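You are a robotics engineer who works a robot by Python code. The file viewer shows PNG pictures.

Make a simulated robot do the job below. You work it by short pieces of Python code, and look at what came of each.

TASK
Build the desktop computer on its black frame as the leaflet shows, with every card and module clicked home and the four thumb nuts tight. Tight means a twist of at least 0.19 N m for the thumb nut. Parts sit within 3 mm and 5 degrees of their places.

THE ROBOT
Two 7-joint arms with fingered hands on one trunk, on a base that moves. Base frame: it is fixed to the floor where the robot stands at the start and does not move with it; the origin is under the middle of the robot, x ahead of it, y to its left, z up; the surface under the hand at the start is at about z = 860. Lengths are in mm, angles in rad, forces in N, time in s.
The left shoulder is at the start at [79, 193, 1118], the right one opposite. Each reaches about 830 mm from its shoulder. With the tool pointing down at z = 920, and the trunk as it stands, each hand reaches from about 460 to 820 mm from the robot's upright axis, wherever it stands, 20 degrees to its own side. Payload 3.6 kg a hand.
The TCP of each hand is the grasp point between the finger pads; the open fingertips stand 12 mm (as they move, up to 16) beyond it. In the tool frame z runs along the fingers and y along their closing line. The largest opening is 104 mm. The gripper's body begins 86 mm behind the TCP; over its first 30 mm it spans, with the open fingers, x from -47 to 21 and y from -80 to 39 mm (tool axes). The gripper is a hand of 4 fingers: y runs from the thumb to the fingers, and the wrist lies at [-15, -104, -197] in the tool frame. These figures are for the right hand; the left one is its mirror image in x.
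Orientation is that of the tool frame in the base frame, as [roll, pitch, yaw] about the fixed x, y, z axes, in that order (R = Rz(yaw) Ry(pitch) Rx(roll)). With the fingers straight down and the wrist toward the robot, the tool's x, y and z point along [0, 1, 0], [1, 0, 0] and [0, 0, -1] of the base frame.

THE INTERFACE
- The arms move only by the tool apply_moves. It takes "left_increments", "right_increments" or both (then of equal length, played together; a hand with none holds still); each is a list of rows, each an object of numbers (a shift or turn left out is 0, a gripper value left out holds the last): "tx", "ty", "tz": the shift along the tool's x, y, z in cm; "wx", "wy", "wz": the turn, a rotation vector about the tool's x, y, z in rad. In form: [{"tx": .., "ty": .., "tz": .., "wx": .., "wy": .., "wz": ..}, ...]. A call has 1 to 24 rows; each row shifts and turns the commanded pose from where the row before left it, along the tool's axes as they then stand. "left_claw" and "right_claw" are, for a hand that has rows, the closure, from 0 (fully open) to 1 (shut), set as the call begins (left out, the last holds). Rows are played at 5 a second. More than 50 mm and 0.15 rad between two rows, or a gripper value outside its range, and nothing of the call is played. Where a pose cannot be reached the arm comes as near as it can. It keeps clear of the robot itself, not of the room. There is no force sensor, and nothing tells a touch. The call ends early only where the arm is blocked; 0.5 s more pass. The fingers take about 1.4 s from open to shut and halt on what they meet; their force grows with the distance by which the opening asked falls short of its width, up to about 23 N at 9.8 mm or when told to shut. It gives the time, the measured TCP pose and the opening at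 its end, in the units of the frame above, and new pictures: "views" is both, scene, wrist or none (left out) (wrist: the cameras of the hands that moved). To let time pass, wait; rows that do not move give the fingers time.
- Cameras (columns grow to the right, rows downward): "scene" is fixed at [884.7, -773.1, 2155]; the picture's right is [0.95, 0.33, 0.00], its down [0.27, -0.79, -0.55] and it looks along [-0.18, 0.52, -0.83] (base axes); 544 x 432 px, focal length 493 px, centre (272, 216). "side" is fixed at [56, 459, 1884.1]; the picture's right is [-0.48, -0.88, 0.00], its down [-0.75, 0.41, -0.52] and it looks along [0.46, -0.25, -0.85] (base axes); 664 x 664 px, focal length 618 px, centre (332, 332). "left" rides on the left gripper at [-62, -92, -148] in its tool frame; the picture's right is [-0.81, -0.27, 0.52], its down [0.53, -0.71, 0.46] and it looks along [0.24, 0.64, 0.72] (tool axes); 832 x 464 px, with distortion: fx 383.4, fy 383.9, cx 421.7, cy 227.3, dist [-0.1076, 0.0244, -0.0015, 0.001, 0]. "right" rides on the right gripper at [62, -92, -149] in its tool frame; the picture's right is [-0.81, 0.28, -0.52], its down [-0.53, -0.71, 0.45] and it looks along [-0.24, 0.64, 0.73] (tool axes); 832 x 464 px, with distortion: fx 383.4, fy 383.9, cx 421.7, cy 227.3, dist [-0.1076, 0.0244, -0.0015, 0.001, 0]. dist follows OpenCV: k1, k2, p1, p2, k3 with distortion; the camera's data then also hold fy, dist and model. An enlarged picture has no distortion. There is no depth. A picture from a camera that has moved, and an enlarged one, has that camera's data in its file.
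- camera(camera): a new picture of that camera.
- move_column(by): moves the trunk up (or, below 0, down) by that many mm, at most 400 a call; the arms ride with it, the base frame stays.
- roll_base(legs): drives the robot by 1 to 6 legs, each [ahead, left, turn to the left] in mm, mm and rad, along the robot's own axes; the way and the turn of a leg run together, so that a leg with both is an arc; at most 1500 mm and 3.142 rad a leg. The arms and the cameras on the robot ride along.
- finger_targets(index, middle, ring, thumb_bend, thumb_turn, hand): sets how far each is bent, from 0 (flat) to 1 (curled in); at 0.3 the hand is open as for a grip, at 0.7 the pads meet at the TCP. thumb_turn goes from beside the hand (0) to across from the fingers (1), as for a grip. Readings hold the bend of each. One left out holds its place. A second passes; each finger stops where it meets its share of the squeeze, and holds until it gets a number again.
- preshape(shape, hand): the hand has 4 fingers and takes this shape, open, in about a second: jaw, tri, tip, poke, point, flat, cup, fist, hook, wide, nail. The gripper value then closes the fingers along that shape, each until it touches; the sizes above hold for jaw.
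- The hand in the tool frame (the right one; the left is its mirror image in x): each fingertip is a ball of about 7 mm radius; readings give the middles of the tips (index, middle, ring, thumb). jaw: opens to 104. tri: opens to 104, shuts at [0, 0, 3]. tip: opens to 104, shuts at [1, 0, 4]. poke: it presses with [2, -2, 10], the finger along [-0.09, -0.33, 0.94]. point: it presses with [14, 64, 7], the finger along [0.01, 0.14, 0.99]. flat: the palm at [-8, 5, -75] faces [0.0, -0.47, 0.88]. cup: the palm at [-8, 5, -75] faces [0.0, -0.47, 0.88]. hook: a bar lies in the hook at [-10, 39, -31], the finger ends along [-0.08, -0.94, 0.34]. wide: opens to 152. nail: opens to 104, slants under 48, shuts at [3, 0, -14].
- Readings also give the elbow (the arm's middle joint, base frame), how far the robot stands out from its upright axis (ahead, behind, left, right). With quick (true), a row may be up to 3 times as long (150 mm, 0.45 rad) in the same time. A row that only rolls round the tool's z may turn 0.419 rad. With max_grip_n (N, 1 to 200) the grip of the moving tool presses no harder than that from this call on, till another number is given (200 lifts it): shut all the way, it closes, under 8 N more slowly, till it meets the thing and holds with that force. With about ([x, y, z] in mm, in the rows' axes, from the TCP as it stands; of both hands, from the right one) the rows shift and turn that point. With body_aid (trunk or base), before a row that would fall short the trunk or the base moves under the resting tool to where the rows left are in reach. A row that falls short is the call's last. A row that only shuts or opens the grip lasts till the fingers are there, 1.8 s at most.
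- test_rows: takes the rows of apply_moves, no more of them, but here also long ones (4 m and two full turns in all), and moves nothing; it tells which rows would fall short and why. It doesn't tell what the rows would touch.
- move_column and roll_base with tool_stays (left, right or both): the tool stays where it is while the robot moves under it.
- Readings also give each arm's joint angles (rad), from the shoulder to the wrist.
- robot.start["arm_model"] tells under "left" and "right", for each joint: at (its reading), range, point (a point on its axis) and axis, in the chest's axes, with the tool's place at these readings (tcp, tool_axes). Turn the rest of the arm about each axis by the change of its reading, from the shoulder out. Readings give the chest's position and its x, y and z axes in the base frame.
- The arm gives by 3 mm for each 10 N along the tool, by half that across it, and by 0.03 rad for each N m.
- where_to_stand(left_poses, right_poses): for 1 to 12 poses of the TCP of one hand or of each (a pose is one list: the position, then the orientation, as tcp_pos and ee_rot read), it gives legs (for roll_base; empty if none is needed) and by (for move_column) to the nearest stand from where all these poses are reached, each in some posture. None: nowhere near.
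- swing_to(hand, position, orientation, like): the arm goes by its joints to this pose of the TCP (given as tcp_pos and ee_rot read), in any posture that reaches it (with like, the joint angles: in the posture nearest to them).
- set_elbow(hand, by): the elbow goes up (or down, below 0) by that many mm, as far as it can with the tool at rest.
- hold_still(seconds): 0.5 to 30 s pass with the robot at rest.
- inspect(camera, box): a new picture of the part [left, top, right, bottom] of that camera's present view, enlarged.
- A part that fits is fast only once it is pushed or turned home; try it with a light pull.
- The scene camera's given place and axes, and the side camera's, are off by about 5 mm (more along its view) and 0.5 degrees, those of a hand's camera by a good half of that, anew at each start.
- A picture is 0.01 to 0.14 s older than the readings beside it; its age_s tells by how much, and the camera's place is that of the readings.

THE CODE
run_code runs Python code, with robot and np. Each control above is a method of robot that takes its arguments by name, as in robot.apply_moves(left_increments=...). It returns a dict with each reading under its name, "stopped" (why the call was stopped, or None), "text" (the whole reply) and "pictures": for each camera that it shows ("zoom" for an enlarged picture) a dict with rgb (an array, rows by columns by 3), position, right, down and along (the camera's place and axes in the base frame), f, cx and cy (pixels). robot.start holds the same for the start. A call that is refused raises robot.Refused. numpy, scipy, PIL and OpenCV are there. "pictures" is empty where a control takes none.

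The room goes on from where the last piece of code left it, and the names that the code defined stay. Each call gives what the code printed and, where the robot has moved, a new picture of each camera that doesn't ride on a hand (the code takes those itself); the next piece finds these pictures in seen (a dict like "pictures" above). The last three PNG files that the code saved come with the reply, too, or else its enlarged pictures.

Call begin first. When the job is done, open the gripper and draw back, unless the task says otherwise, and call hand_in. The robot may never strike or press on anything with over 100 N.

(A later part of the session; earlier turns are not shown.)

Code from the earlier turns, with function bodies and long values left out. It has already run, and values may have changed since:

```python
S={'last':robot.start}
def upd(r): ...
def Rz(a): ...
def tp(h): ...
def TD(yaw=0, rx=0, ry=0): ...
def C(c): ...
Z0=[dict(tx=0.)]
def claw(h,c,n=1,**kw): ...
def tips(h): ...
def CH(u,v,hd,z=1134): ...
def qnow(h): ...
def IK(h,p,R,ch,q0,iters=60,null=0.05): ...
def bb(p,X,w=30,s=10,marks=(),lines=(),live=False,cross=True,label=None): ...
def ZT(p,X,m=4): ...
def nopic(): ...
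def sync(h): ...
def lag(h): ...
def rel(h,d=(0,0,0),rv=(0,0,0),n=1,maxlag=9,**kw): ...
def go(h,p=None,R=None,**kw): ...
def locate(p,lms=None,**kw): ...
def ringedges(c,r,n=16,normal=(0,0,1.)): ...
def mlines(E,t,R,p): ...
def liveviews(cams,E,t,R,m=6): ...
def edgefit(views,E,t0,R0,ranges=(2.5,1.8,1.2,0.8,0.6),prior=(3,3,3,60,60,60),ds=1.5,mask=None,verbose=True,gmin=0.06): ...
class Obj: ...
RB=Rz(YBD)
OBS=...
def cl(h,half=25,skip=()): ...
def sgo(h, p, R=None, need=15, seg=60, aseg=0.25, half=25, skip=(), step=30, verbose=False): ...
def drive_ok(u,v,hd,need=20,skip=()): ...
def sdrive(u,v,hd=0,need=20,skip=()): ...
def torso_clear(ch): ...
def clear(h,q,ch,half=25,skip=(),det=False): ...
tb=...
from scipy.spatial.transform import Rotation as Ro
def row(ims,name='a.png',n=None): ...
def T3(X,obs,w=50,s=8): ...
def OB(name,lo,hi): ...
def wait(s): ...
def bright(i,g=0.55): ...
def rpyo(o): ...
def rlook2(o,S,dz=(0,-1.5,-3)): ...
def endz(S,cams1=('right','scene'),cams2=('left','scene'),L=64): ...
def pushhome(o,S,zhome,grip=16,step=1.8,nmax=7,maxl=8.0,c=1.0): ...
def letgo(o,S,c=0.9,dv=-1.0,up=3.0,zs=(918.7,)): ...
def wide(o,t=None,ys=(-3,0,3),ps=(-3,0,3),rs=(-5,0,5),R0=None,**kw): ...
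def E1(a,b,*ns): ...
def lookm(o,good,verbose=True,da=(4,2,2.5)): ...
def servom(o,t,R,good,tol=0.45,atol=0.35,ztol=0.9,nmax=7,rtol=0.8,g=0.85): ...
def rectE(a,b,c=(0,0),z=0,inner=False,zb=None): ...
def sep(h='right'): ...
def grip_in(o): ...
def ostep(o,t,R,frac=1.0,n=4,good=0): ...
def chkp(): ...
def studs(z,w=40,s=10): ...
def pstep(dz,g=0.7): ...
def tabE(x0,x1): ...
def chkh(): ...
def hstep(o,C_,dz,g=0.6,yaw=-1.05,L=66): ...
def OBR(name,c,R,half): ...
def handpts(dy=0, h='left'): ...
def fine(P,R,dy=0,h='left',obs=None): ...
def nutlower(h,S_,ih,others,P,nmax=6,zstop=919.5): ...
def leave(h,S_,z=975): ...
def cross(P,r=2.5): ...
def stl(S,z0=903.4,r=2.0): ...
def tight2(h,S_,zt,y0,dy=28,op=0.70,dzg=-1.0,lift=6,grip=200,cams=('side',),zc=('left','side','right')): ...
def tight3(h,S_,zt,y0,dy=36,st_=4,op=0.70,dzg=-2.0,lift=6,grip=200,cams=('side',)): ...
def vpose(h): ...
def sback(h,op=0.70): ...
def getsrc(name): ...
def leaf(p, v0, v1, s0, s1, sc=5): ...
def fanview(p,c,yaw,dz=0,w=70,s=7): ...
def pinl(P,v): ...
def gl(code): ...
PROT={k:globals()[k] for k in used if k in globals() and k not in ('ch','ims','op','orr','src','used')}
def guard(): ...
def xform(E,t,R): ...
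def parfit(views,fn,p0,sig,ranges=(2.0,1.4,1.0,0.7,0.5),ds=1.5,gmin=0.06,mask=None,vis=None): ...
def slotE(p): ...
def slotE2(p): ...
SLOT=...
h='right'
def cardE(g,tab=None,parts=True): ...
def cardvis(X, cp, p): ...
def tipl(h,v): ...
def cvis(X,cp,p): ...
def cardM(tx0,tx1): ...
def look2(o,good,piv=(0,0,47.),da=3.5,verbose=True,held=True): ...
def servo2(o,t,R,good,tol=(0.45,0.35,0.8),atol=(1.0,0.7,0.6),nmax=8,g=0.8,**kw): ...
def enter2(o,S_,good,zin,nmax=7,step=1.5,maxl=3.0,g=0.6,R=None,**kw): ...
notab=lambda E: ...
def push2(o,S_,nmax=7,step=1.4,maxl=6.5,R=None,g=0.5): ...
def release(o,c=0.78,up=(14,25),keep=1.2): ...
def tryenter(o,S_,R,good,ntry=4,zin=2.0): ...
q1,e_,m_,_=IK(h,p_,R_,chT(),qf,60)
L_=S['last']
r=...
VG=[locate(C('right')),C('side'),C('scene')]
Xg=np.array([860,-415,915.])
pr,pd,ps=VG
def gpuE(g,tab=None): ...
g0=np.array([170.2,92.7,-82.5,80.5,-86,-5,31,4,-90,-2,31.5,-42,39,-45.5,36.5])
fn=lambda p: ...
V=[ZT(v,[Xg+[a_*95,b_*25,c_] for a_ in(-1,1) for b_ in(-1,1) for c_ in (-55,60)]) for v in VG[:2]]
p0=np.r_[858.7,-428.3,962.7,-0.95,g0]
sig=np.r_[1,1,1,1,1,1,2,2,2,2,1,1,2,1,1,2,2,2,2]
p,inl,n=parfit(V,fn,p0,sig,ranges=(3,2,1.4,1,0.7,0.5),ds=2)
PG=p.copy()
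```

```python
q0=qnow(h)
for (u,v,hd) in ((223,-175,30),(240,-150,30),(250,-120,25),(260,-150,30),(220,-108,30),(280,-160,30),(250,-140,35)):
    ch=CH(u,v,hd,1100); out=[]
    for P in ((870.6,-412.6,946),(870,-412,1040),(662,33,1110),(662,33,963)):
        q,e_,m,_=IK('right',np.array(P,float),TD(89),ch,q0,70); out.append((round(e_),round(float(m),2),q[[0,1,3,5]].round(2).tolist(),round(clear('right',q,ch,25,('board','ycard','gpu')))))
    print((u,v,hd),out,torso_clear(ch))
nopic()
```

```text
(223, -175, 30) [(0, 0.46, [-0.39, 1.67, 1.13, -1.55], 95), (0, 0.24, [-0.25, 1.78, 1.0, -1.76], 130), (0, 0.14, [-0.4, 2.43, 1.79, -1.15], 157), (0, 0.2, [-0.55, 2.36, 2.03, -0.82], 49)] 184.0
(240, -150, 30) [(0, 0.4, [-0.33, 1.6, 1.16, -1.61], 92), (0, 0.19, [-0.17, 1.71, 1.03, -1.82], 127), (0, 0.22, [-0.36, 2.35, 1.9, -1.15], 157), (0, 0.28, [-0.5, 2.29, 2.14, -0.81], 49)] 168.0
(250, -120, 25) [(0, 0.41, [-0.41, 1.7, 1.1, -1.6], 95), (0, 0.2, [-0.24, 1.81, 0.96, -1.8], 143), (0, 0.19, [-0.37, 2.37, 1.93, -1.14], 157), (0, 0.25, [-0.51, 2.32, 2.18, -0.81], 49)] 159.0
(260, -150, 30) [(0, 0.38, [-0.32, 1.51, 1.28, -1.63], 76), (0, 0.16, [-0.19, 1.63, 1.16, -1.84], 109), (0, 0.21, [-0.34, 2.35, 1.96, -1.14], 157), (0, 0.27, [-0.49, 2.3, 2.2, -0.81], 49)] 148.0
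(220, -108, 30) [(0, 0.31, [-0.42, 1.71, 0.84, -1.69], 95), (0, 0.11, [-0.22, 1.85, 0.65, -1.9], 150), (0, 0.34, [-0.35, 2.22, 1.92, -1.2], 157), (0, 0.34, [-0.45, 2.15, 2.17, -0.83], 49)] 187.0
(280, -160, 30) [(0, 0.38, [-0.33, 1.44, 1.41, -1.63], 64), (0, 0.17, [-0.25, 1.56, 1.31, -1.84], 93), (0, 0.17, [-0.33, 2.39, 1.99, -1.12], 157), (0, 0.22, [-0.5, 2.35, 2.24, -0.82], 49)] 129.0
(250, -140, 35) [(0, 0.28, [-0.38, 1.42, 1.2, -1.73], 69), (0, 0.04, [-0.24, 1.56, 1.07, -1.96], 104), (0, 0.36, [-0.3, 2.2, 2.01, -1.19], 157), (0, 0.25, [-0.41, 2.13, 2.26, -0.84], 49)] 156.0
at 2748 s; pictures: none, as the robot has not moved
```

```python
sgo(h,np.array([740,-480,1080.]),TD(55))
print(drive_ok(238,-140,28)); sdrive(238,-140,28); print(cl('left'),cl('right'),tp(h)[0],tp('left')[0])
claw(h,0.45,max_grip_n=200)
Pg=PG[:3]+Rz(PG[3])@np.array([12,15.1,-17.]); print(Pg)
sgo(h,Pg+[0,0,90],TD(89.1),half=35)
sgo(h,Pg+[0,0,35],TD(89.1),half=35,skip=('gpu',))
print(qnow(h).round(2),tp(h)[0],cl(h,skip=('gpu',)))
V=[C('right'),C('side'),C('scene')]
row([bright(bb(v,Pg,140,4,live=True,cross=False,lines=tipl(h,v)+list(mlines(gpuE(PG[4:]),PG[:3],Rz(PG[3]),v))),0.6) for v in V],'a.png')
```

```text
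(75.89960783892315, 'panel', 27, 'right')
base (array([ 237.645, -140.724]), np.float64(28.180398287544357)) None
(126, 'fence', 5) (76, 'panel', 27) [ 829.524 -250.392 1079.2  ] [ 482.59   264.938 1059.   ]
[ 870.818 -412.635  945.785]
[-0.67  1.71  1.57  1.03  2.1  -1.74 -1.32] [ 875.87  -410.973  980.2  ] (98, 'cards', 5)
at 2757 s; pictures: scene, side, a.png
```

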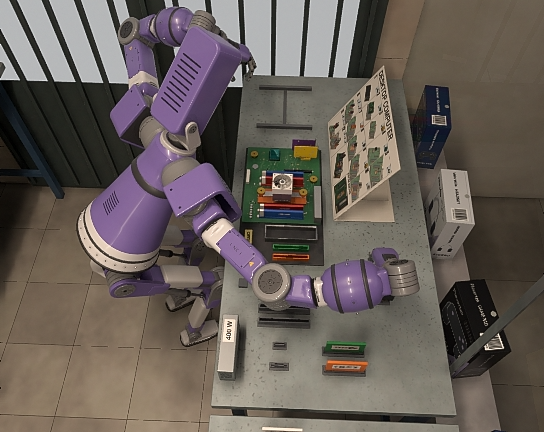

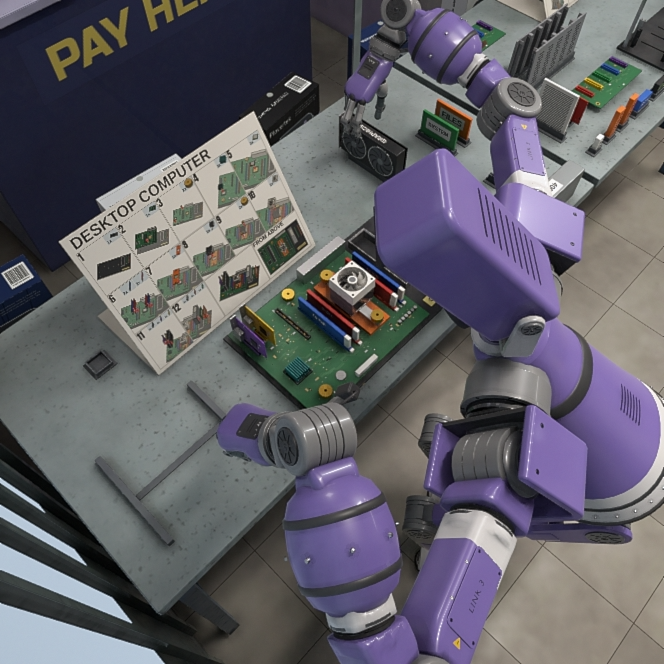

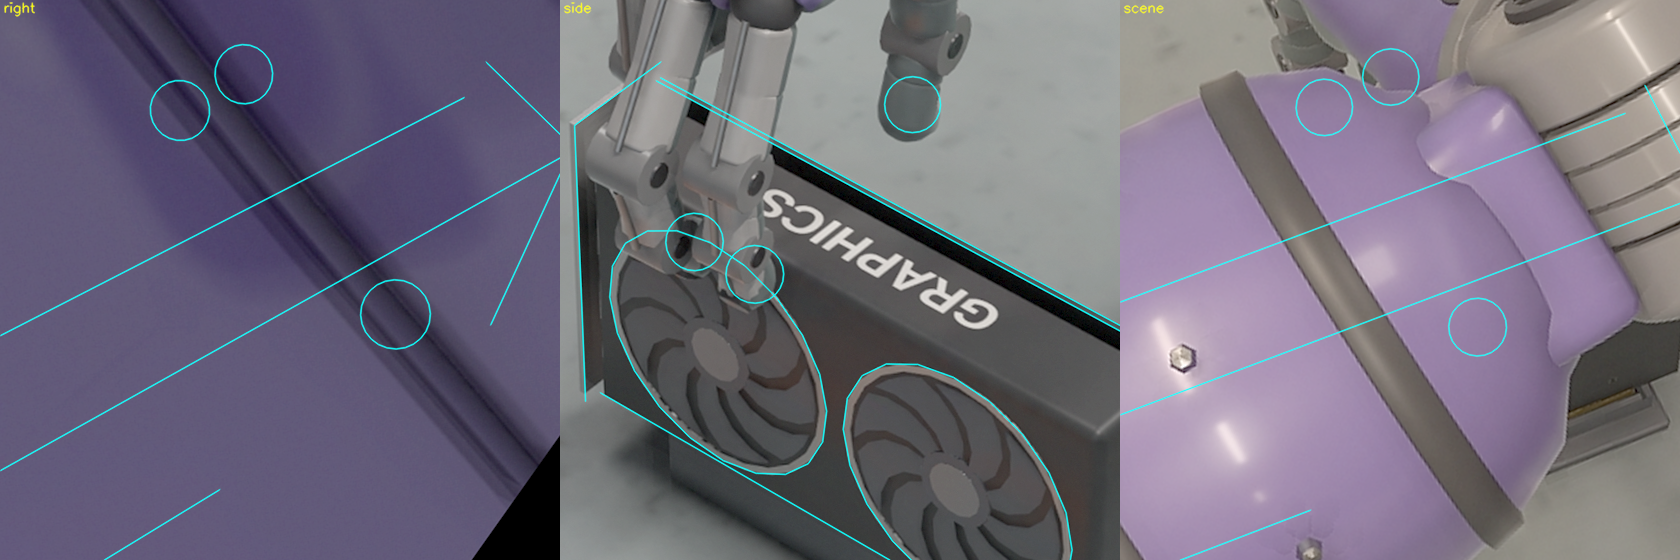

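```python
go(h,Pg+[-1,0,10],TD(89.1),step=10); go(h,Pg+[-1,0,-1],TD(89.1),step=6)
d=Pg+[-1,0,-1]-tp(h)[0]; print(d)
if np.linalg.norm(d)>1.5: rel(h,0.8*d,n=2)
print(tp(h)[0]); sync(h); claw(h,1,n=3,max_grip_n=200)
for i in range(2): wait(1.0); print(tips(h)[[0,1,3]].round(1).tolist(),lag(h).round(1))
EG=gpuE(PG[4:]); og=Obj(h,EG,PG[:3],Rz(PG[3]),('side',),prior=(2,1,2,10,30,10),ranges=(2.5,1.8,1.2,0.8,0.6))
look2(og,0,held=False); og.grab(); print(grip_in(og))
sync(h)
for dz in (2,3,4): rel(h,(0,0,dz),n=2); look2(og,0); print('   ',tips(h)[[0,1,3]].round(1).tolist())
og.show(dz=-45,w=200,sc=3.5,n=1)
```

```text
[ 0.864 -0.439  0.985]
[ 868.954 -412.196  943.8  ]
[[8.7, 20.2, 4.0], [-8.2, 20.0, 4.3], [-0.1, -22.7, 2.8]] [-0.1  0.   0.2]
[[8.7, 20.2, 4.0], [-8.2, 20.0, 4.3], [-0.1, -22.7, 2.8]] [-0.1  0.   0.2]
t [ 858.8  -427.79  962.56] rpy [ 0.05 -0.05 -0.93] 593  slip [ 0.2 -0.2 -0.2] lag [-0.1  0.   0.2]
[  1.   36.  -22.5  17.9  35.8 -22.9   9.9  -7.  -21.5]
t [ 858.66 -428.46  962.87] rpy [ 0.51 -0.31 -0.62] 577  slip [ 0.3  0.3 -0.3] lag [-0.3 -1.  -1.4]
    [[10.1, 19.5, 4.5], [-8.2, 20.0, 4.3], [-0.1, -22.7, 2.8]]
t [ 858.33 -427.8   966.32] rpy [ 0.45 -0.13 -0.65] 572  slip [-0.3 -0.7 -1. ] lag [-0.3  0.3  0.1]
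    [[10.1, 19.5, 4.5], [-8.2, 20.0, 4.3], [0.0, -23.8, 4.2]]
t [ 859.05 -428.86  968.77] rpy [-0.68 -2.5   0.98] 382  slip [ 0.4 -0.1  0.2] lag [ 0.  -0.6 -1.7]
    [[10.1, 19.5, 4.5], [-8.2, 20.0, 4.3], [-1.2, -23.9, 3.1]]
at 2765 s; pictures: scene, side, a.png
```

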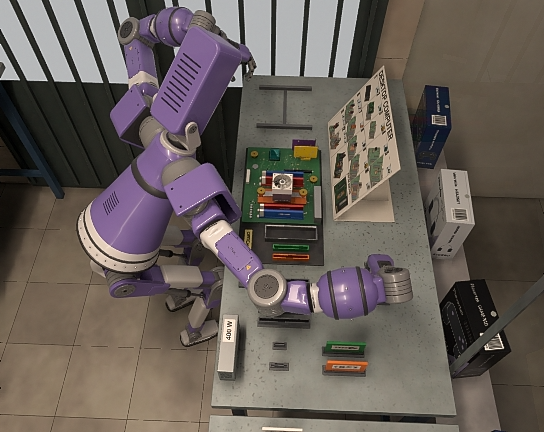

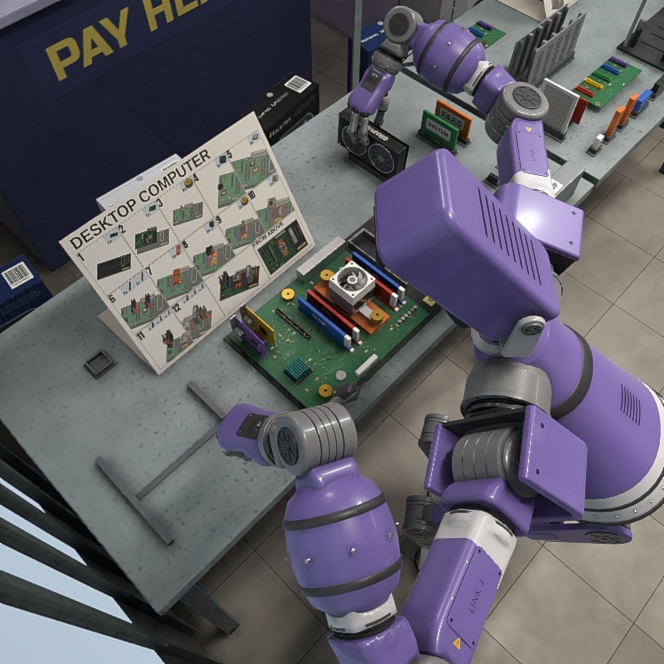

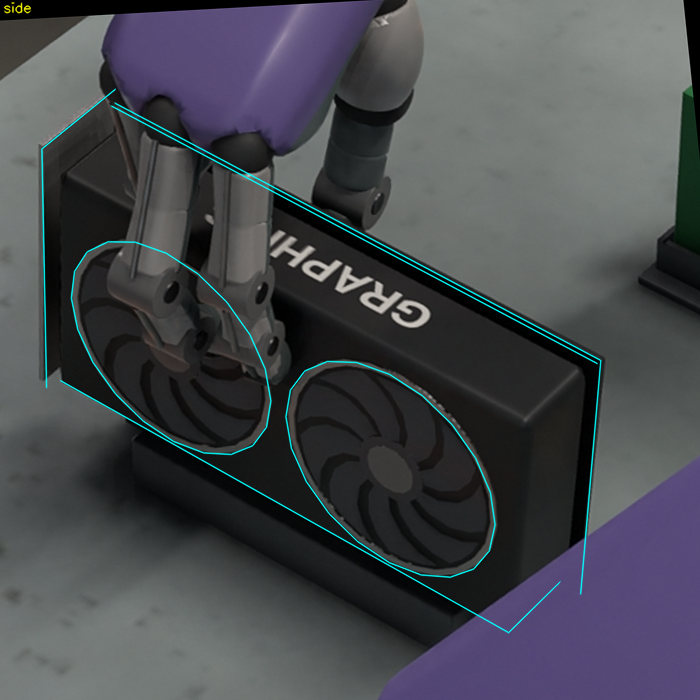

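```python
og.prior=(3,3,3,60,60,60)
for dz in (0,4,6):
    if dz: rel(h,(0,0,dz),n=2)
    look2(og,520,piv=(10,15,-22),da=2); print('   ',tips(h)[[0,1,3]].round(1).tolist())
for i in range(3): wait(1.5); look2(og,520,piv=(10,15,-22),da=2)
print(grip_in(og)); og.show(dz=-45,w=200,sc=3.5,n=1)
```

```text
t [ 858.91 -429.81  968.88] rpy [ 0.25 -2.72  1.49] 561 multi slip [-0.1 -1.   0.1] lag [ 0.  -0.6 -1.7]
    [[10.1, 19.5, 4.5], [-8.2, 20.0, 4.3], [-1.2, -23.9, 3.1]]
t [ 858.4  -428.97  974.22] rpy [-0.22 -3.22  1.06] 560  slip [-1.6  0.8 -0.3] lag [ 1.2 -0.6  0. ]
    [[10.0, 18.3, 5.2], [-8.2, 20.0, 4.3], [-2.0, -23.5, 3.1]]
t [ 858.19 -429.42  980.67] rpy [ 0.09 -2.98 -2.62] 558  slip [ 0.1  1.  -1.4] lag [ 0.9 -2.1  1.8]
    [[8.0, 20.6, 4.6], [-9.8, 19.9, 2.5], [0.8, -22.9, 2.8]]
t [ 858.58 -430.46  980.45] rpy [ 0.24 -2.71  0.28] 574 multi slip [ 0.8 -1.1 -0.3] lag [ 0.5 -2.1  1.9]
t [ 858.31 -430.17  980.51] rpy [ 0.09 -2.92 -0.31] 588  slip [-0.3  0.3  0.1] lag [ 0.5 -2.1  1.9]
t [ 858.25 -430.12  980.56] rpy [ 0.09 -2.93 -0.32] 583  slip [-0.1  0.1  0.1] lag [ 0.5 -2.1  1.9]
[  1.   34.2 -19.6  20.1  35.7 -19.2   9.9  -6.6 -19.3]
at 2772 s; pictures: scene, side, a.png
```

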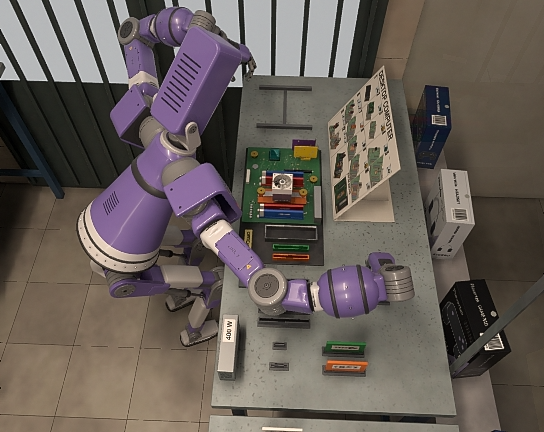

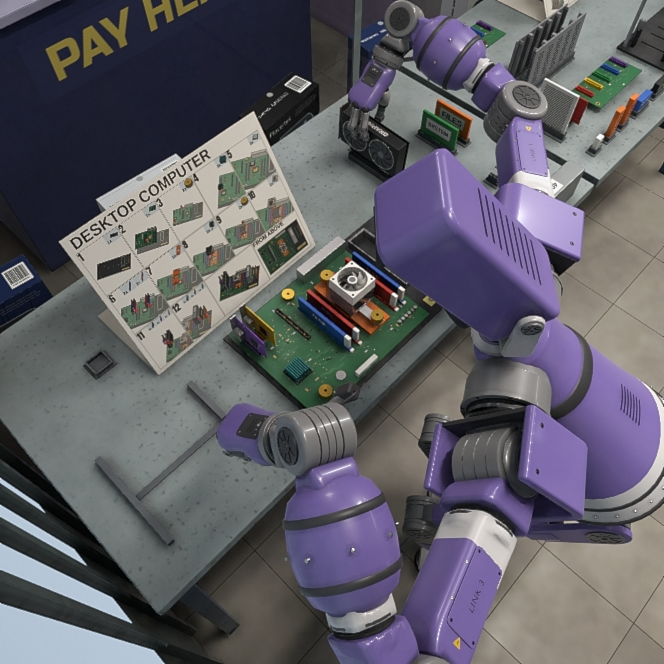

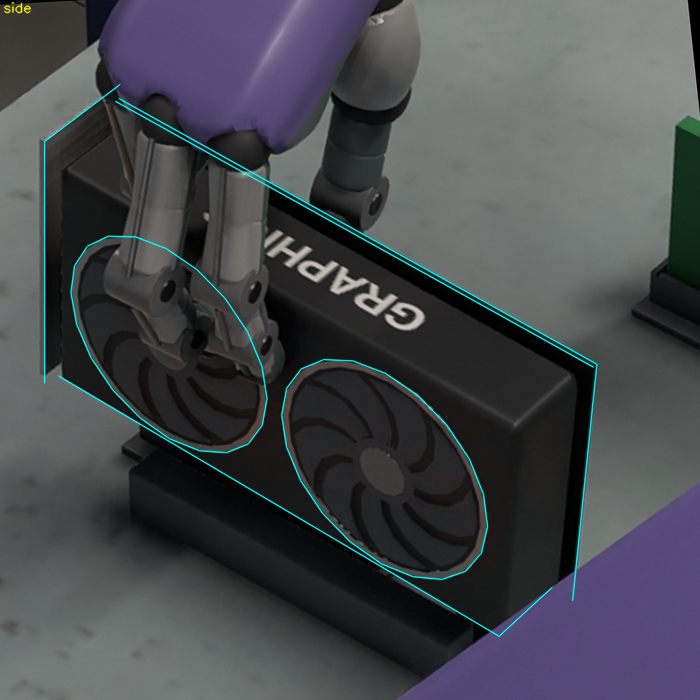

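```python
for i in range(5): wait(1.5); look2(og,520,piv=(10,15,-22),da=2); print('   ',tips(h)[[0,1,3]].round(1).tolist())
print(grip_in(og)); nopic()
```

```text
t [ 858.25 -430.1   980.57] rpy [ 0.08 -2.92 -0.32] 582  slip [-0.  0.  0.] lag [ 0.5 -2.1  1.9]
    [[9.3, 18.2, 3.8], [-9.8, 19.9, 2.5], [-0.1, -22.5, 3.0]]
t [ 857.33 -429.63  980.65] rpy [-0.11 -2.57 -1.38] 598  slip [-0.9  0.5  0.1] lag [ 0.5 -2.1  1.9]
    [[9.0, 20.0, 4.2], [-8.0, 21.2, 3.9], [1.7, -23.3, 3.1]]
t [ 857.13 -429.38  980.95] rpy [-0.14 -2.51 -1.4 ] 585  slip [-0.2  0.2  0.3] lag [ 0.5 -2.1  1.9]
    [[9.0, 20.0, 4.2], [-8.0, 21.2, 3.9], [1.7, -23.3, 3.1]]
t [ 857.38 -429.42  980.93] rpy [-0.2  -2.47 -1.11] 586  slip [ 0.3 -0.  -0. ] lag [ 0.5 -2.1  1.9]
    [[9.0, 18.6, 4.3], [-8.0, 21.2, 3.9], [1.7, -23.3, 3.1]]
t [ 858.28 -429.92  980.7 ] rpy [-0.13 -2.47  0.24] 594  slip [ 0.9 -0.5 -0.2] lag [ 0.5 -2.1  1.9]
    [[9.0, 18.6, 4.3], [-8.0, 21.2, 3.9], [0.5, -22.9, 3.0]]
[  1.7  34.5 -20.1  18.7  36.8 -20.3   9.4  -7.2 -19.3]
at 2779 s; pictures: scene, side
```

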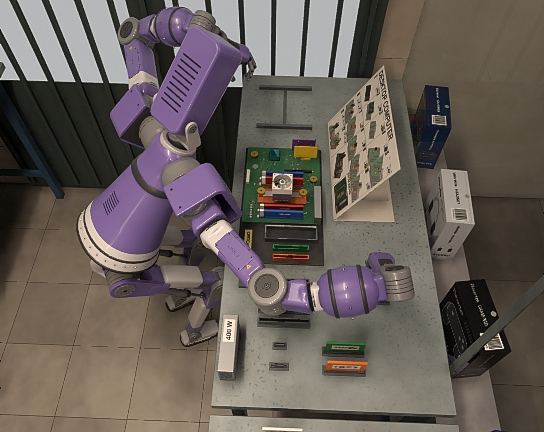

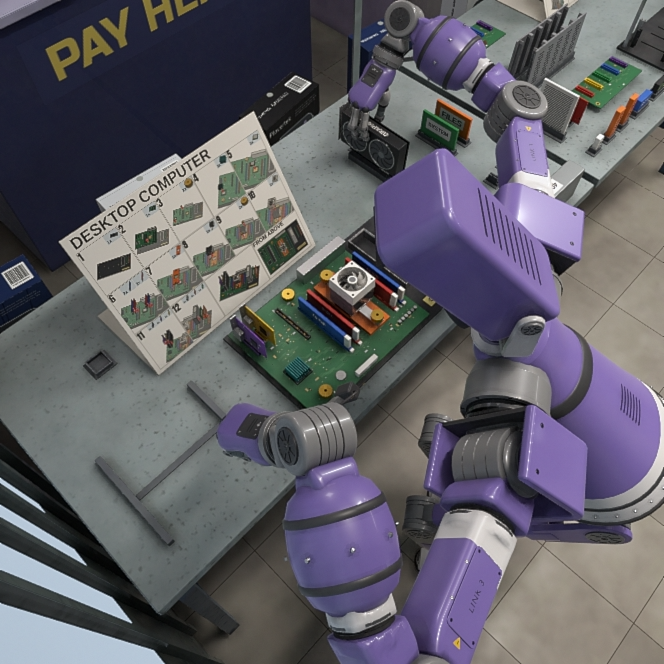

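```python
upd(robot.apply_moves(right_increments=Z0*2,max_grip_n=16))
for i in range(6): wait(1.5); look2(og,520,piv=(10,15,-22),da=2); print('   ',tips(h)[[0,1,3]].round(1).tolist())
print(grip_in(og)); nopic()
```

```text
t [ 857.92 -430.05  980.57] rpy [-0.35 -3.24  0.1 ] 583  slip [-0.4 -0.1 -0.1] lag [ 0.5 -2.1  1.9]
    [[9.0, 18.6, 4.3], [-8.0, 21.2, 3.9], [-0.2, -23.8, 2.7]]
t [ 857.42 -429.93  980.59] rpy [-0.33 -3.32 -0.67] 584  slip [-0.5  0.1  0. ] lag [ 0.5 -2.1  1.9]
    [[9.0, 18.6, 4.3], [-8.0, 21.2, 3.9], [1.4, -23.8, 2.6]]
t [ 857.32 -429.89  980.65] rpy [-0.33 -3.36 -0.65] 583  slip [-0.1  0.   0.1] lag [ 0.5 -2.1  1.9]
    [[9.0, 18.6, 4.3], [-8.0, 21.2, 3.9], [1.4, -23.8, 2.6]]
t [ 857.36 -429.94  980.61] rpy [-0.33 -3.36 -0.65] 588  slip [ 0. -0. -0.] lag [ 0.5 -2.1  1.9]
    [[9.0, 18.6, 4.3], [-8.0, 21.2, 3.9], [1.4, -23.8, 2.6]]
t [ 857.35 -429.91  980.63] rpy [-0.33 -3.35 -0.65] 584  slip [-0.  0.  0.] lag [ 0.5 -2.1  1.9]
    [[9.0, 18.6, 4.3], [-8.0, 21.2, 3.9], [1.4, -23.8, 2.6]]
t [ 857.31 -429.87  980.67] rpy [-0.34 -3.36 -0.65] 576  slip [-0.  0.  0.] lag [ 0.5 -2.1  1.9]
    [[9.0, 18.6, 4.3], [-8.0, 21.2, 3.9], [1.4, -23.8, 2.6]]
[  1.8  34.5 -20.   18.8  37.1 -20.5   9.3  -7.9 -19.1]
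at 2789 s; pictures: scene, side
```

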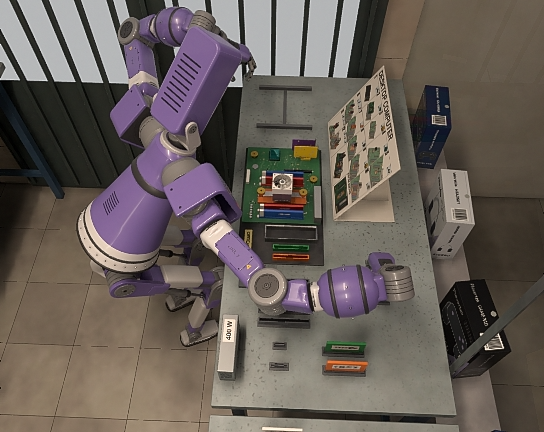

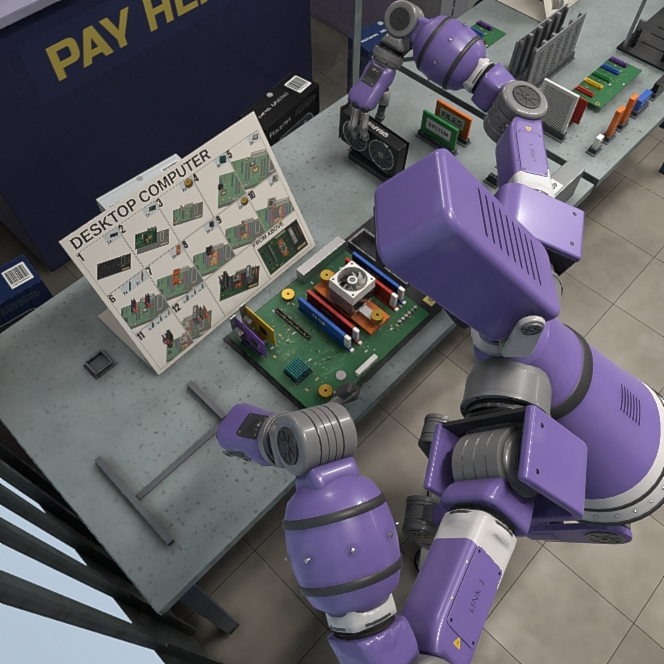

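```python
def gchk(w0=30,h='right'):
    s_=sep(h); print('  sep',s_,tips(h)[[0,1,3]].round(1).tolist(),qnow(h).round(2))
    if s_<w0: raise RuntimeError('lost')
OBS.pop('gpu',None); OB('gpuh',(775,-440,859),(945,-392,880))
sgo(h,np.array([868,-413,1010.]),TD(89),half=35,step=12); gchk()
sgo(h,np.array([740,-380,1060.]),TD(89),half=80,step=15); gchk()
sgo(h,np.array([690,-250,1088.]),TD(89),half=80,step=15); gchk()
sgo(h,np.array([662,35,1088.]),TD(89),half=80,step=15); gchk()
sgo('left',np.array([560,300,1020.]),TD(-10)); sgo('left',np.array([640,270,985.]),TD(-35))
og.cams=('right','left','side')
look2(og,700,piv=(10,15,-22),da=2); print(grip_in(og))
og.show(dz=-50,w=210,sc=2.7,n=3)
```

```text
sep 43.7 [[9.0, 18.6, 4.3], [-8.0, 21.2, 3.9], [1.4, -23.8, 2.6]] [-0.58  1.72  1.56  1.03  2.08 -1.8  -1.28]
  sep 43.7 [[9.0, 18.6, 4.3], [-8.0, 21.2, 3.9], [1.4, -23.8, 2.6]] [-0.39  1.44  1.68  1.67  2.15 -1.89 -0.8 ]
  sep 43.9 [[9.6, 19.3, 4.5], [-10.7, 20.8, 3.6], [0.6, -23.8, 3.3]] [-0.31  1.58  1.64  2.    2.23 -1.64 -0.38]
  sep 42.5 [[8.4, 18.7, 3.9], [-9.3, 18.8, 3.8], [0.6, -23.8, 3.3]] [-0.39  2.36  1.51  1.92  2.01 -1.12  0.13]
Traceback (most recent call last):
  File "code341", line 11, in <module>
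    look2(og,700,piv=(10,15,-22),da=2); print(grip_in(og))
    ~~~~~^^^^^^^^^^^^^^^^^^^^^^^^^^^^^
  File "code311", line 20, in look2
    r=edgefit(o.V,o.E,t1,R1,ranges=o.ranges,**kw)
  File "code79", line 57, in edgefit
    if len(Pm)<8: raise RuntimeError('no edges')
                  ^^^^^^^^^^^^^^^^^^^^^^^^^^^^^^
RuntimeError: no edges
at 2808 s; pictures: scene, side, 9721_zoom.png, 9724_zoom.png
```

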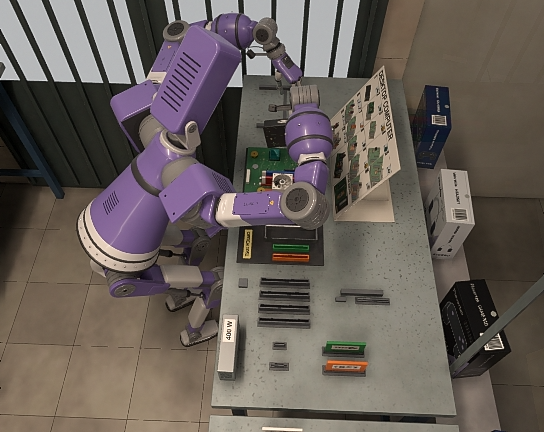

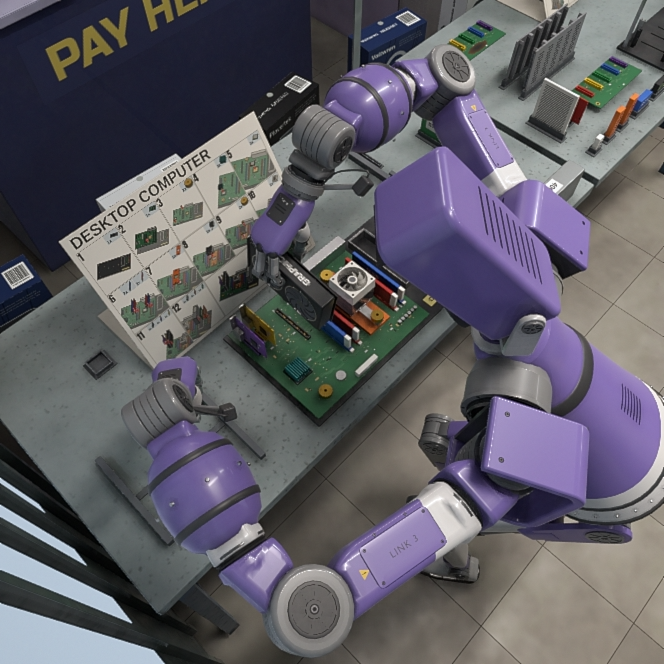

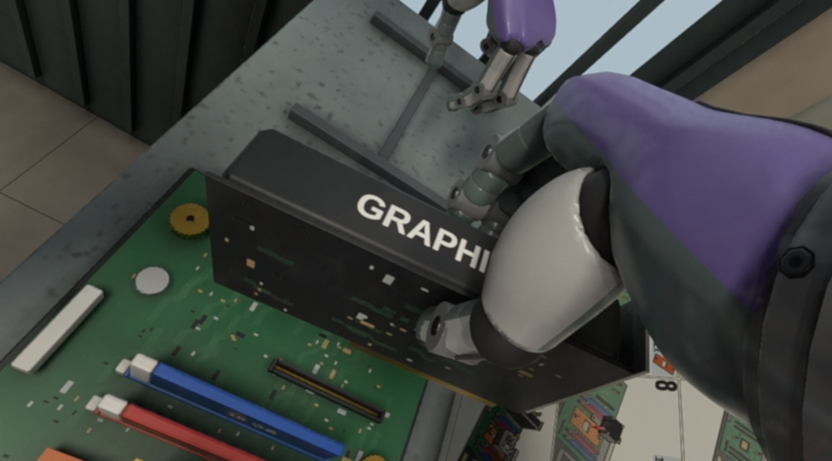

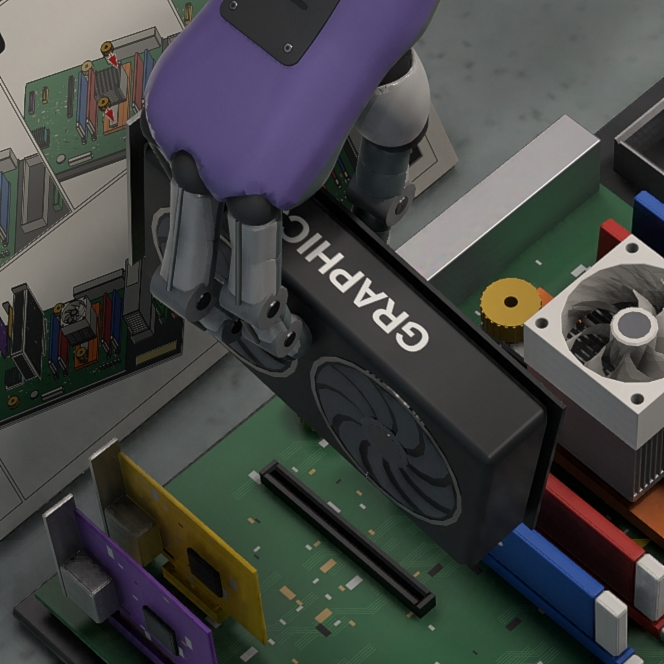

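```python
exec(getsrc('look2').replace("st_=[(o.t,o.R)]","st_=[(o.t,o.R)] if np.linalg.norm(o.t-t)<12 else []"))
og.cams=('right','side'); look2(og,600,piv=(10,15,-22),da=2); print(grip_in(og))
# tab-centre guess in model frame
tabg=np.array([29.5,0,-100.]); SB=SLOT['black']
rv=Ro.from_matrix(RB@og.R.T).as_rotvec(); og.move((0,0,0),rv=rv,n=3); look2(og,600,piv=(10,15,-22),da=2)
tb=og.t+og.R@tabg; d=SB+[0,0,32]-tb; print(d)
og.move((d[0],d[1],0),n=3); og.move((0,0,d[2]),n=8); og.cams=('right','left','side'); look2(og,700,piv=(10,15,-22),da=2)
og.show(dz=-50,w=210,sc=2.7,n=3)
```

```text
Traceback (most recent call last):
  File "code342", line 1, in <module>
    exec(getsrc('look2').replace("st_=[(o.t,o.R)]","st_=[(o.t,o.R)] if np.linalg.norm(o.t-t)<12 else []"))
         ^^^^^^^^^^^^^^^^^^^^^^^
AttributeError: 'NoneType' object has no attribute 'replace'
at 2808 s; pictures: none, as the robot has not moved
```

```python
def look2(o,good,piv=(0,0,47.),da=3.5,verbose=True,held=True):
    if held:
        hp=o.hand(); t,R=hp[0]+hp[1]@o.rel[0],hp[1]@o.rel[1]
    else: t,R=o.t,o.R
    o.V=liveviews(o.cams,o.E,t,R,m=12); kw=dict(prior=o.prior,mask=o.mask,verbose=False)
    best=edgefit(o.V,o.E,t,R,ranges=o.ranges,**kw); ms=''
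    if best[2]<good:
        ms='multi'; c=t+R@np.array(piv); st_=[(o.t,o.R)] if np.linalg.norm(o.t-t)<12 else []
        for ax in range(3):
            for s in (-1,1):
                rv=np.zeros(3); rv[ax]=s*np.radians(da); Q=Ro.from_rotvec(rv).as_matrix(); st_.append((c+Q@(t-c),Q@R))
        for t1,R1 in st_:
            r=edgefit(o.V,o.E,t1,R1,ranges=o.ranges,**kw)
            if r[2]>best[2]: best=r
    o.t,o.R=best[0],best[1]; o.inl=best[2]
    if held: o.grab(hp)
    if verbose: print('t',o.t.round(2),'rpy',rpyo(o).round(2),best[2],ms,'slip',(o.t-t).round(1),'lag',lag(o.h).round(1))
    return best[2]
PROT['look2']=look2
og.cams=('right','side'); look2(og,2000,piv=(10,15,-22),da=2); print(grip_in(og))
og.show(dz=-50,w=210,sc=3.5,n=2)
```

```text
t [ 647.98   19.23 1101.87] rpy [-0.79 -8.73 -0.37] 597 multi slip [-3.1  0.2  0.2] lag [0.4 0.1 0.5]
[  1.9  34.4 -18.8  18.3  35.1 -22.1   9.7  -7.9 -20. ]
at 2808 s; pictures: a.png
```

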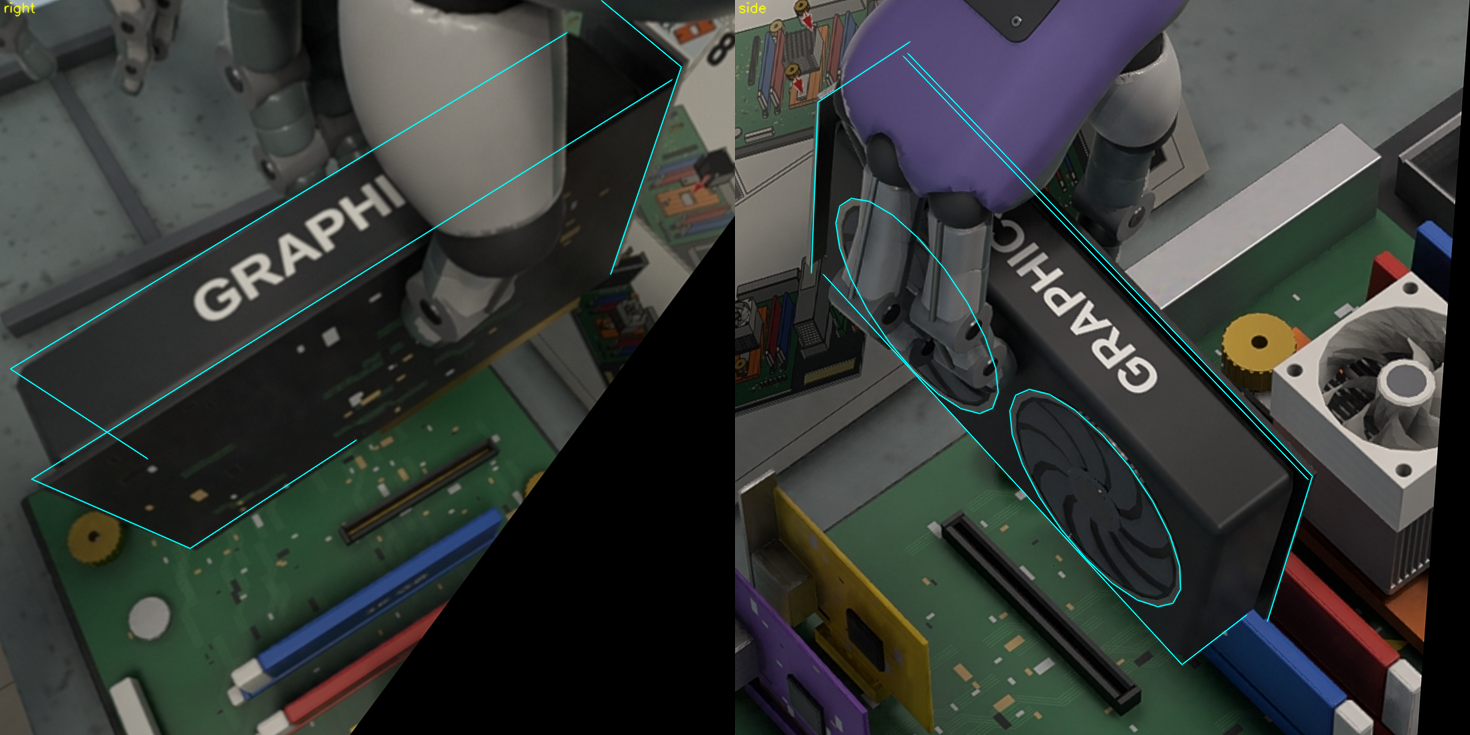

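```python
tabg=np.array([29.5,0,-100.]); SB=SLOT['black']
rv=Ro.from_matrix(RB@og.R.T).as_rotvec(); og.move((0,0,0),rv=rv,n=5); look2(og,560,piv=(10,15,-22),da=2)
tb=og.t+og.R@tabg; d=SB+[0,0,30]-tb; print(d)
og.move((d[0],d[1],0),n=3); og.move((0,0,d[2]),n=9); og.cams=('right','left','side'); look2(og,800,piv=(10,15,-22),da=2)
fn=lambda p: xform(gpuE(PG[4:],tab=p[6:9]),p[:3],Ro.from_euler('xyz',p[3:6],degrees=True).as_matrix())
p0=np.r_[og.t,rpyo(og),-13,72,-100]; p,inl,n=parfit(og.V,fn,p0,np.r_[1,1,1,1,1,1,3,3,1],ranges=(2.5,1.6,1.2,0.9,0.7,0.5),ds=1.5); print(p.round(2),inl,n); PG2=p.copy()
row([bright(bb(v,og.t+[0,0,-55],210,2.7,lines=mlines(fn(p),np.zeros(3),np.eye(3),v),cross=False),0.6) for v in og.V],'a.png')
v=locate(C('right')); R_=Ro.from_euler('xyz',p[3:6],degrees=True).as_matrix()
row([bright(bb(v,p[:3]+R_@[x_,0,-97],30,14,live=True,lines=ln,cross=False),0.5) for x_ in p[6:8] for ln in ((),mlines(fn(p),np.zeros(3),np.eye(3),v))],'b.png')
```

```text
t [ 646.94   19.5  1103.08] rpy [-0.11 -1.2  -1.76] 691  slip [-0.6 -0.3 -0.3] lag [0.5 0.1 1.2]
[  0.945   0.424 -87.121]
t [ 646.39   20.93 1015.39] rpy [ 0.73 -1.7  -0.5 ] 902  slip [-0.1 -0.1  1.5] lag [-1.5  2.1 -2.6]
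[ 646.4    20.87 1015.41    0.81   -1.67   -0.5   -15.09   72.37 -100.52] 973 1107
at 2813 s; pictures: scene, side, a.png, b.png
```

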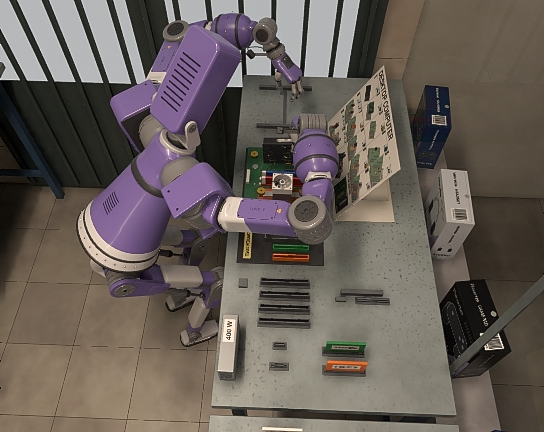

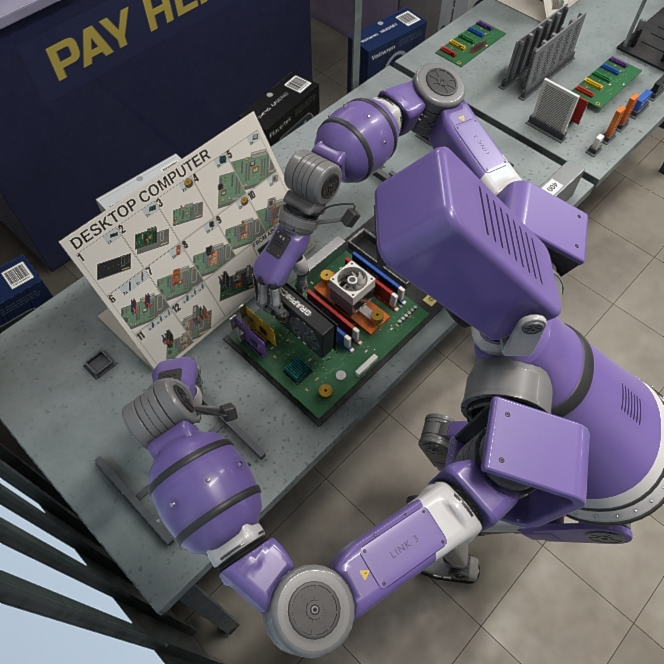

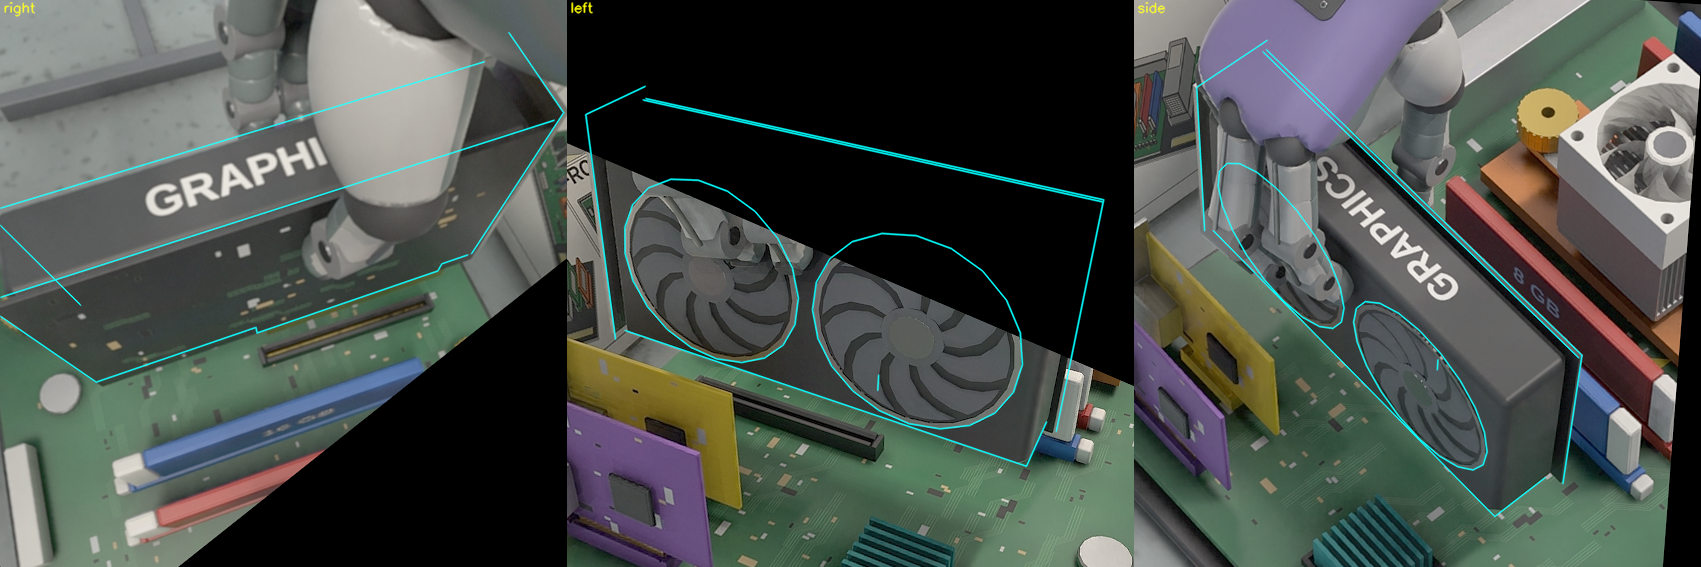

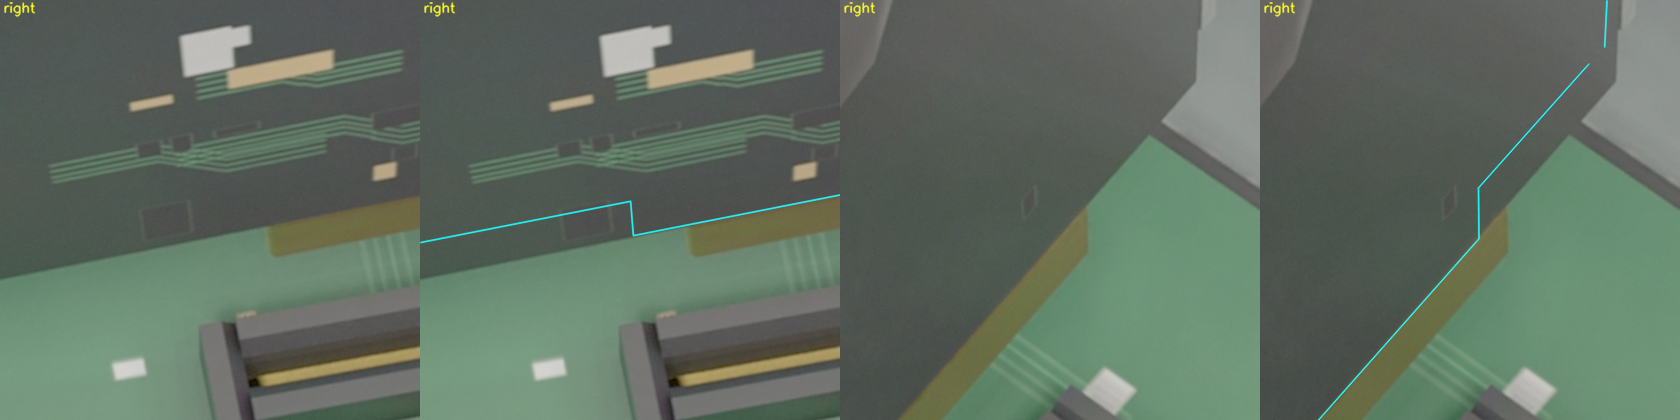

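```python
VV=[locate(C('right')),locate(C('left')),C('side')]; print([v.get('nLM') for v in VV],[ (v['tcp'][0]-tp(v['cam'])[0]).round(1) for v in VV[:2]])
R_=Ro.from_euler('xyz',PG2[3:6],degrees=True).as_matrix(); t_=PG2[:3]
CP_=[t_+R_@[-85,0,-92.7],t_+R_@[-85,0,0],t_+R_@[-82,31,-84]]
ims=[]
for X_ in CP_:
    for v in VV: ims.append(bright(bb(v,X_,30,11,live=True,lines=mlines(EG,t_,R_,v),cross=False),0.5))
row(ims[:6],'a.png',3); row(ims[6:],'b.png',3)
```

```text
[30, 122, None] [array([ 1.6, -0.4,  1.3]), array([-1.4,  0.4,  1.2])]
at 2813 s; pictures: a.png, b.png
```

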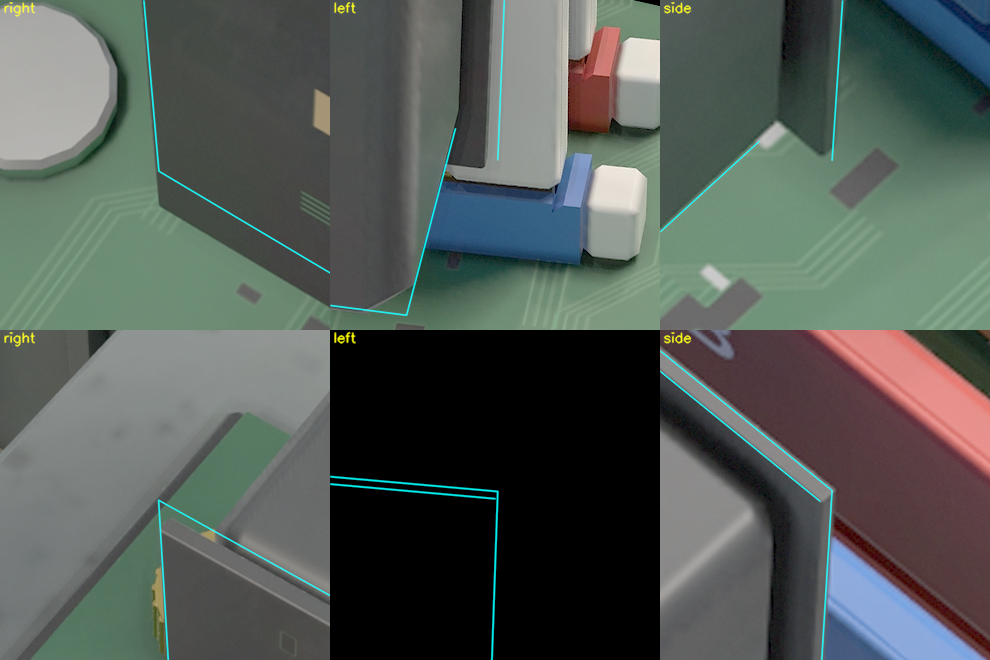

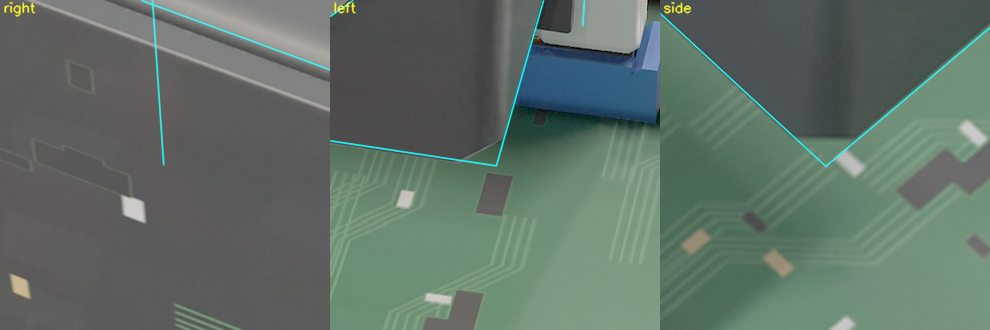

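```python
A_,e_=T3(CP_[0],[(VV[0],(159,205)),(VV[1],(160,166)),(VV[2],(171,150))],30,11); print(A_,e_,A_-(t_+R_@[-85.14,-0.8,-92.74]))
B_,e_=T3(CP_[1],[(VV[0],(161,201)),(VV[2],(172,159))],30,11); print(B_,e_,B_-(t_+R_@[-85.14,-0.8,0]),np.linalg.norm(A_-B_))
sh=(A_-(t_+R_@[-85.14,-0.8,-92.74])+B_-(t_+R_@[-85.14,-0.8,0]))/2
fn=lambda p: xform(gpuE(p[9:],tab=p[6:9]),p[:3],Ro.from_euler('xyz',p[3:6],degrees=True).as_matrix())
def gvis(X,cp,p):
    t=p[:3]; R=Ro.from_euler('xyz',p[3:6],degrees=True).as_matrix(); x=(X-t)@R; c=(cp-t)@R
    if c[1]>0: return ~((x[:,2]<-92)&(x[:,0]>-80))
    return ~((x[:,1]>5)&(x[:,2]<-45))
V=liveviews(('right','left','side'),EG,t_+sh,R_,m=14)
p0=np.r_[t_+sh,PG2[3:6],-12,73,-100,PG[4:]]; sig=np.r_[2,2,2,1,1,1,2,2,0.3, 0.3,0.3,1,1,1,1,1,0.5,2,0.5,1,1,1,1,0.3]
p,inl,n=parfit(V,fn,p0,sig,ranges=(1.6,1.2,0.9,0.7,0.5),ds=1.5,vis=gvis); print(p.round(2),inl,n); PG2=p.copy()
R_=Ro.from_euler('xyz',p[3:6],degrees=True).as_matrix(); t_=p[:3]; ln=lambda v:mlines(fn(p),np.zeros(3),np.eye(3),v)
row([bright(bb(VV[0],t_+R_@[x_,0,-97],30,11,live=True,lines=ln(VV[0]),cross=False),0.5) for x_ in p[6:8]]+[bright(bb(v,t_+R_@[-85,0,-92.7],30,11,live=True,lines=ln(v),cross=False),0.5) for v in VV],'a.png')
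row([bright(bb(v,t_+[0,0,-55],210,2.7,lines=ln(v),cross=False),0.6) for v in V],'b.png')
```

```text
[565.334  20.271 917.886] [0.15, 0.33, 0.4] [ 1.323 -1.829 -2.339]
[ 562.433   19.555 1010.433] [0.02, 0.02] [ 1.142 -1.258 -2.483] 92.59494388195468
[ 647.43   19.53 1013.26    0.52   -1.91   -0.42  -12.09   72.12 -100.04  170.18   92.73  -82.99   80.5   -82.05   -5.82   32.62    4.47  -90.     -1.84
   31.93  -39.97   38.17  -44.41   36.17] 1197 1316
at 2813 s; pictures: a.png, b.png
```

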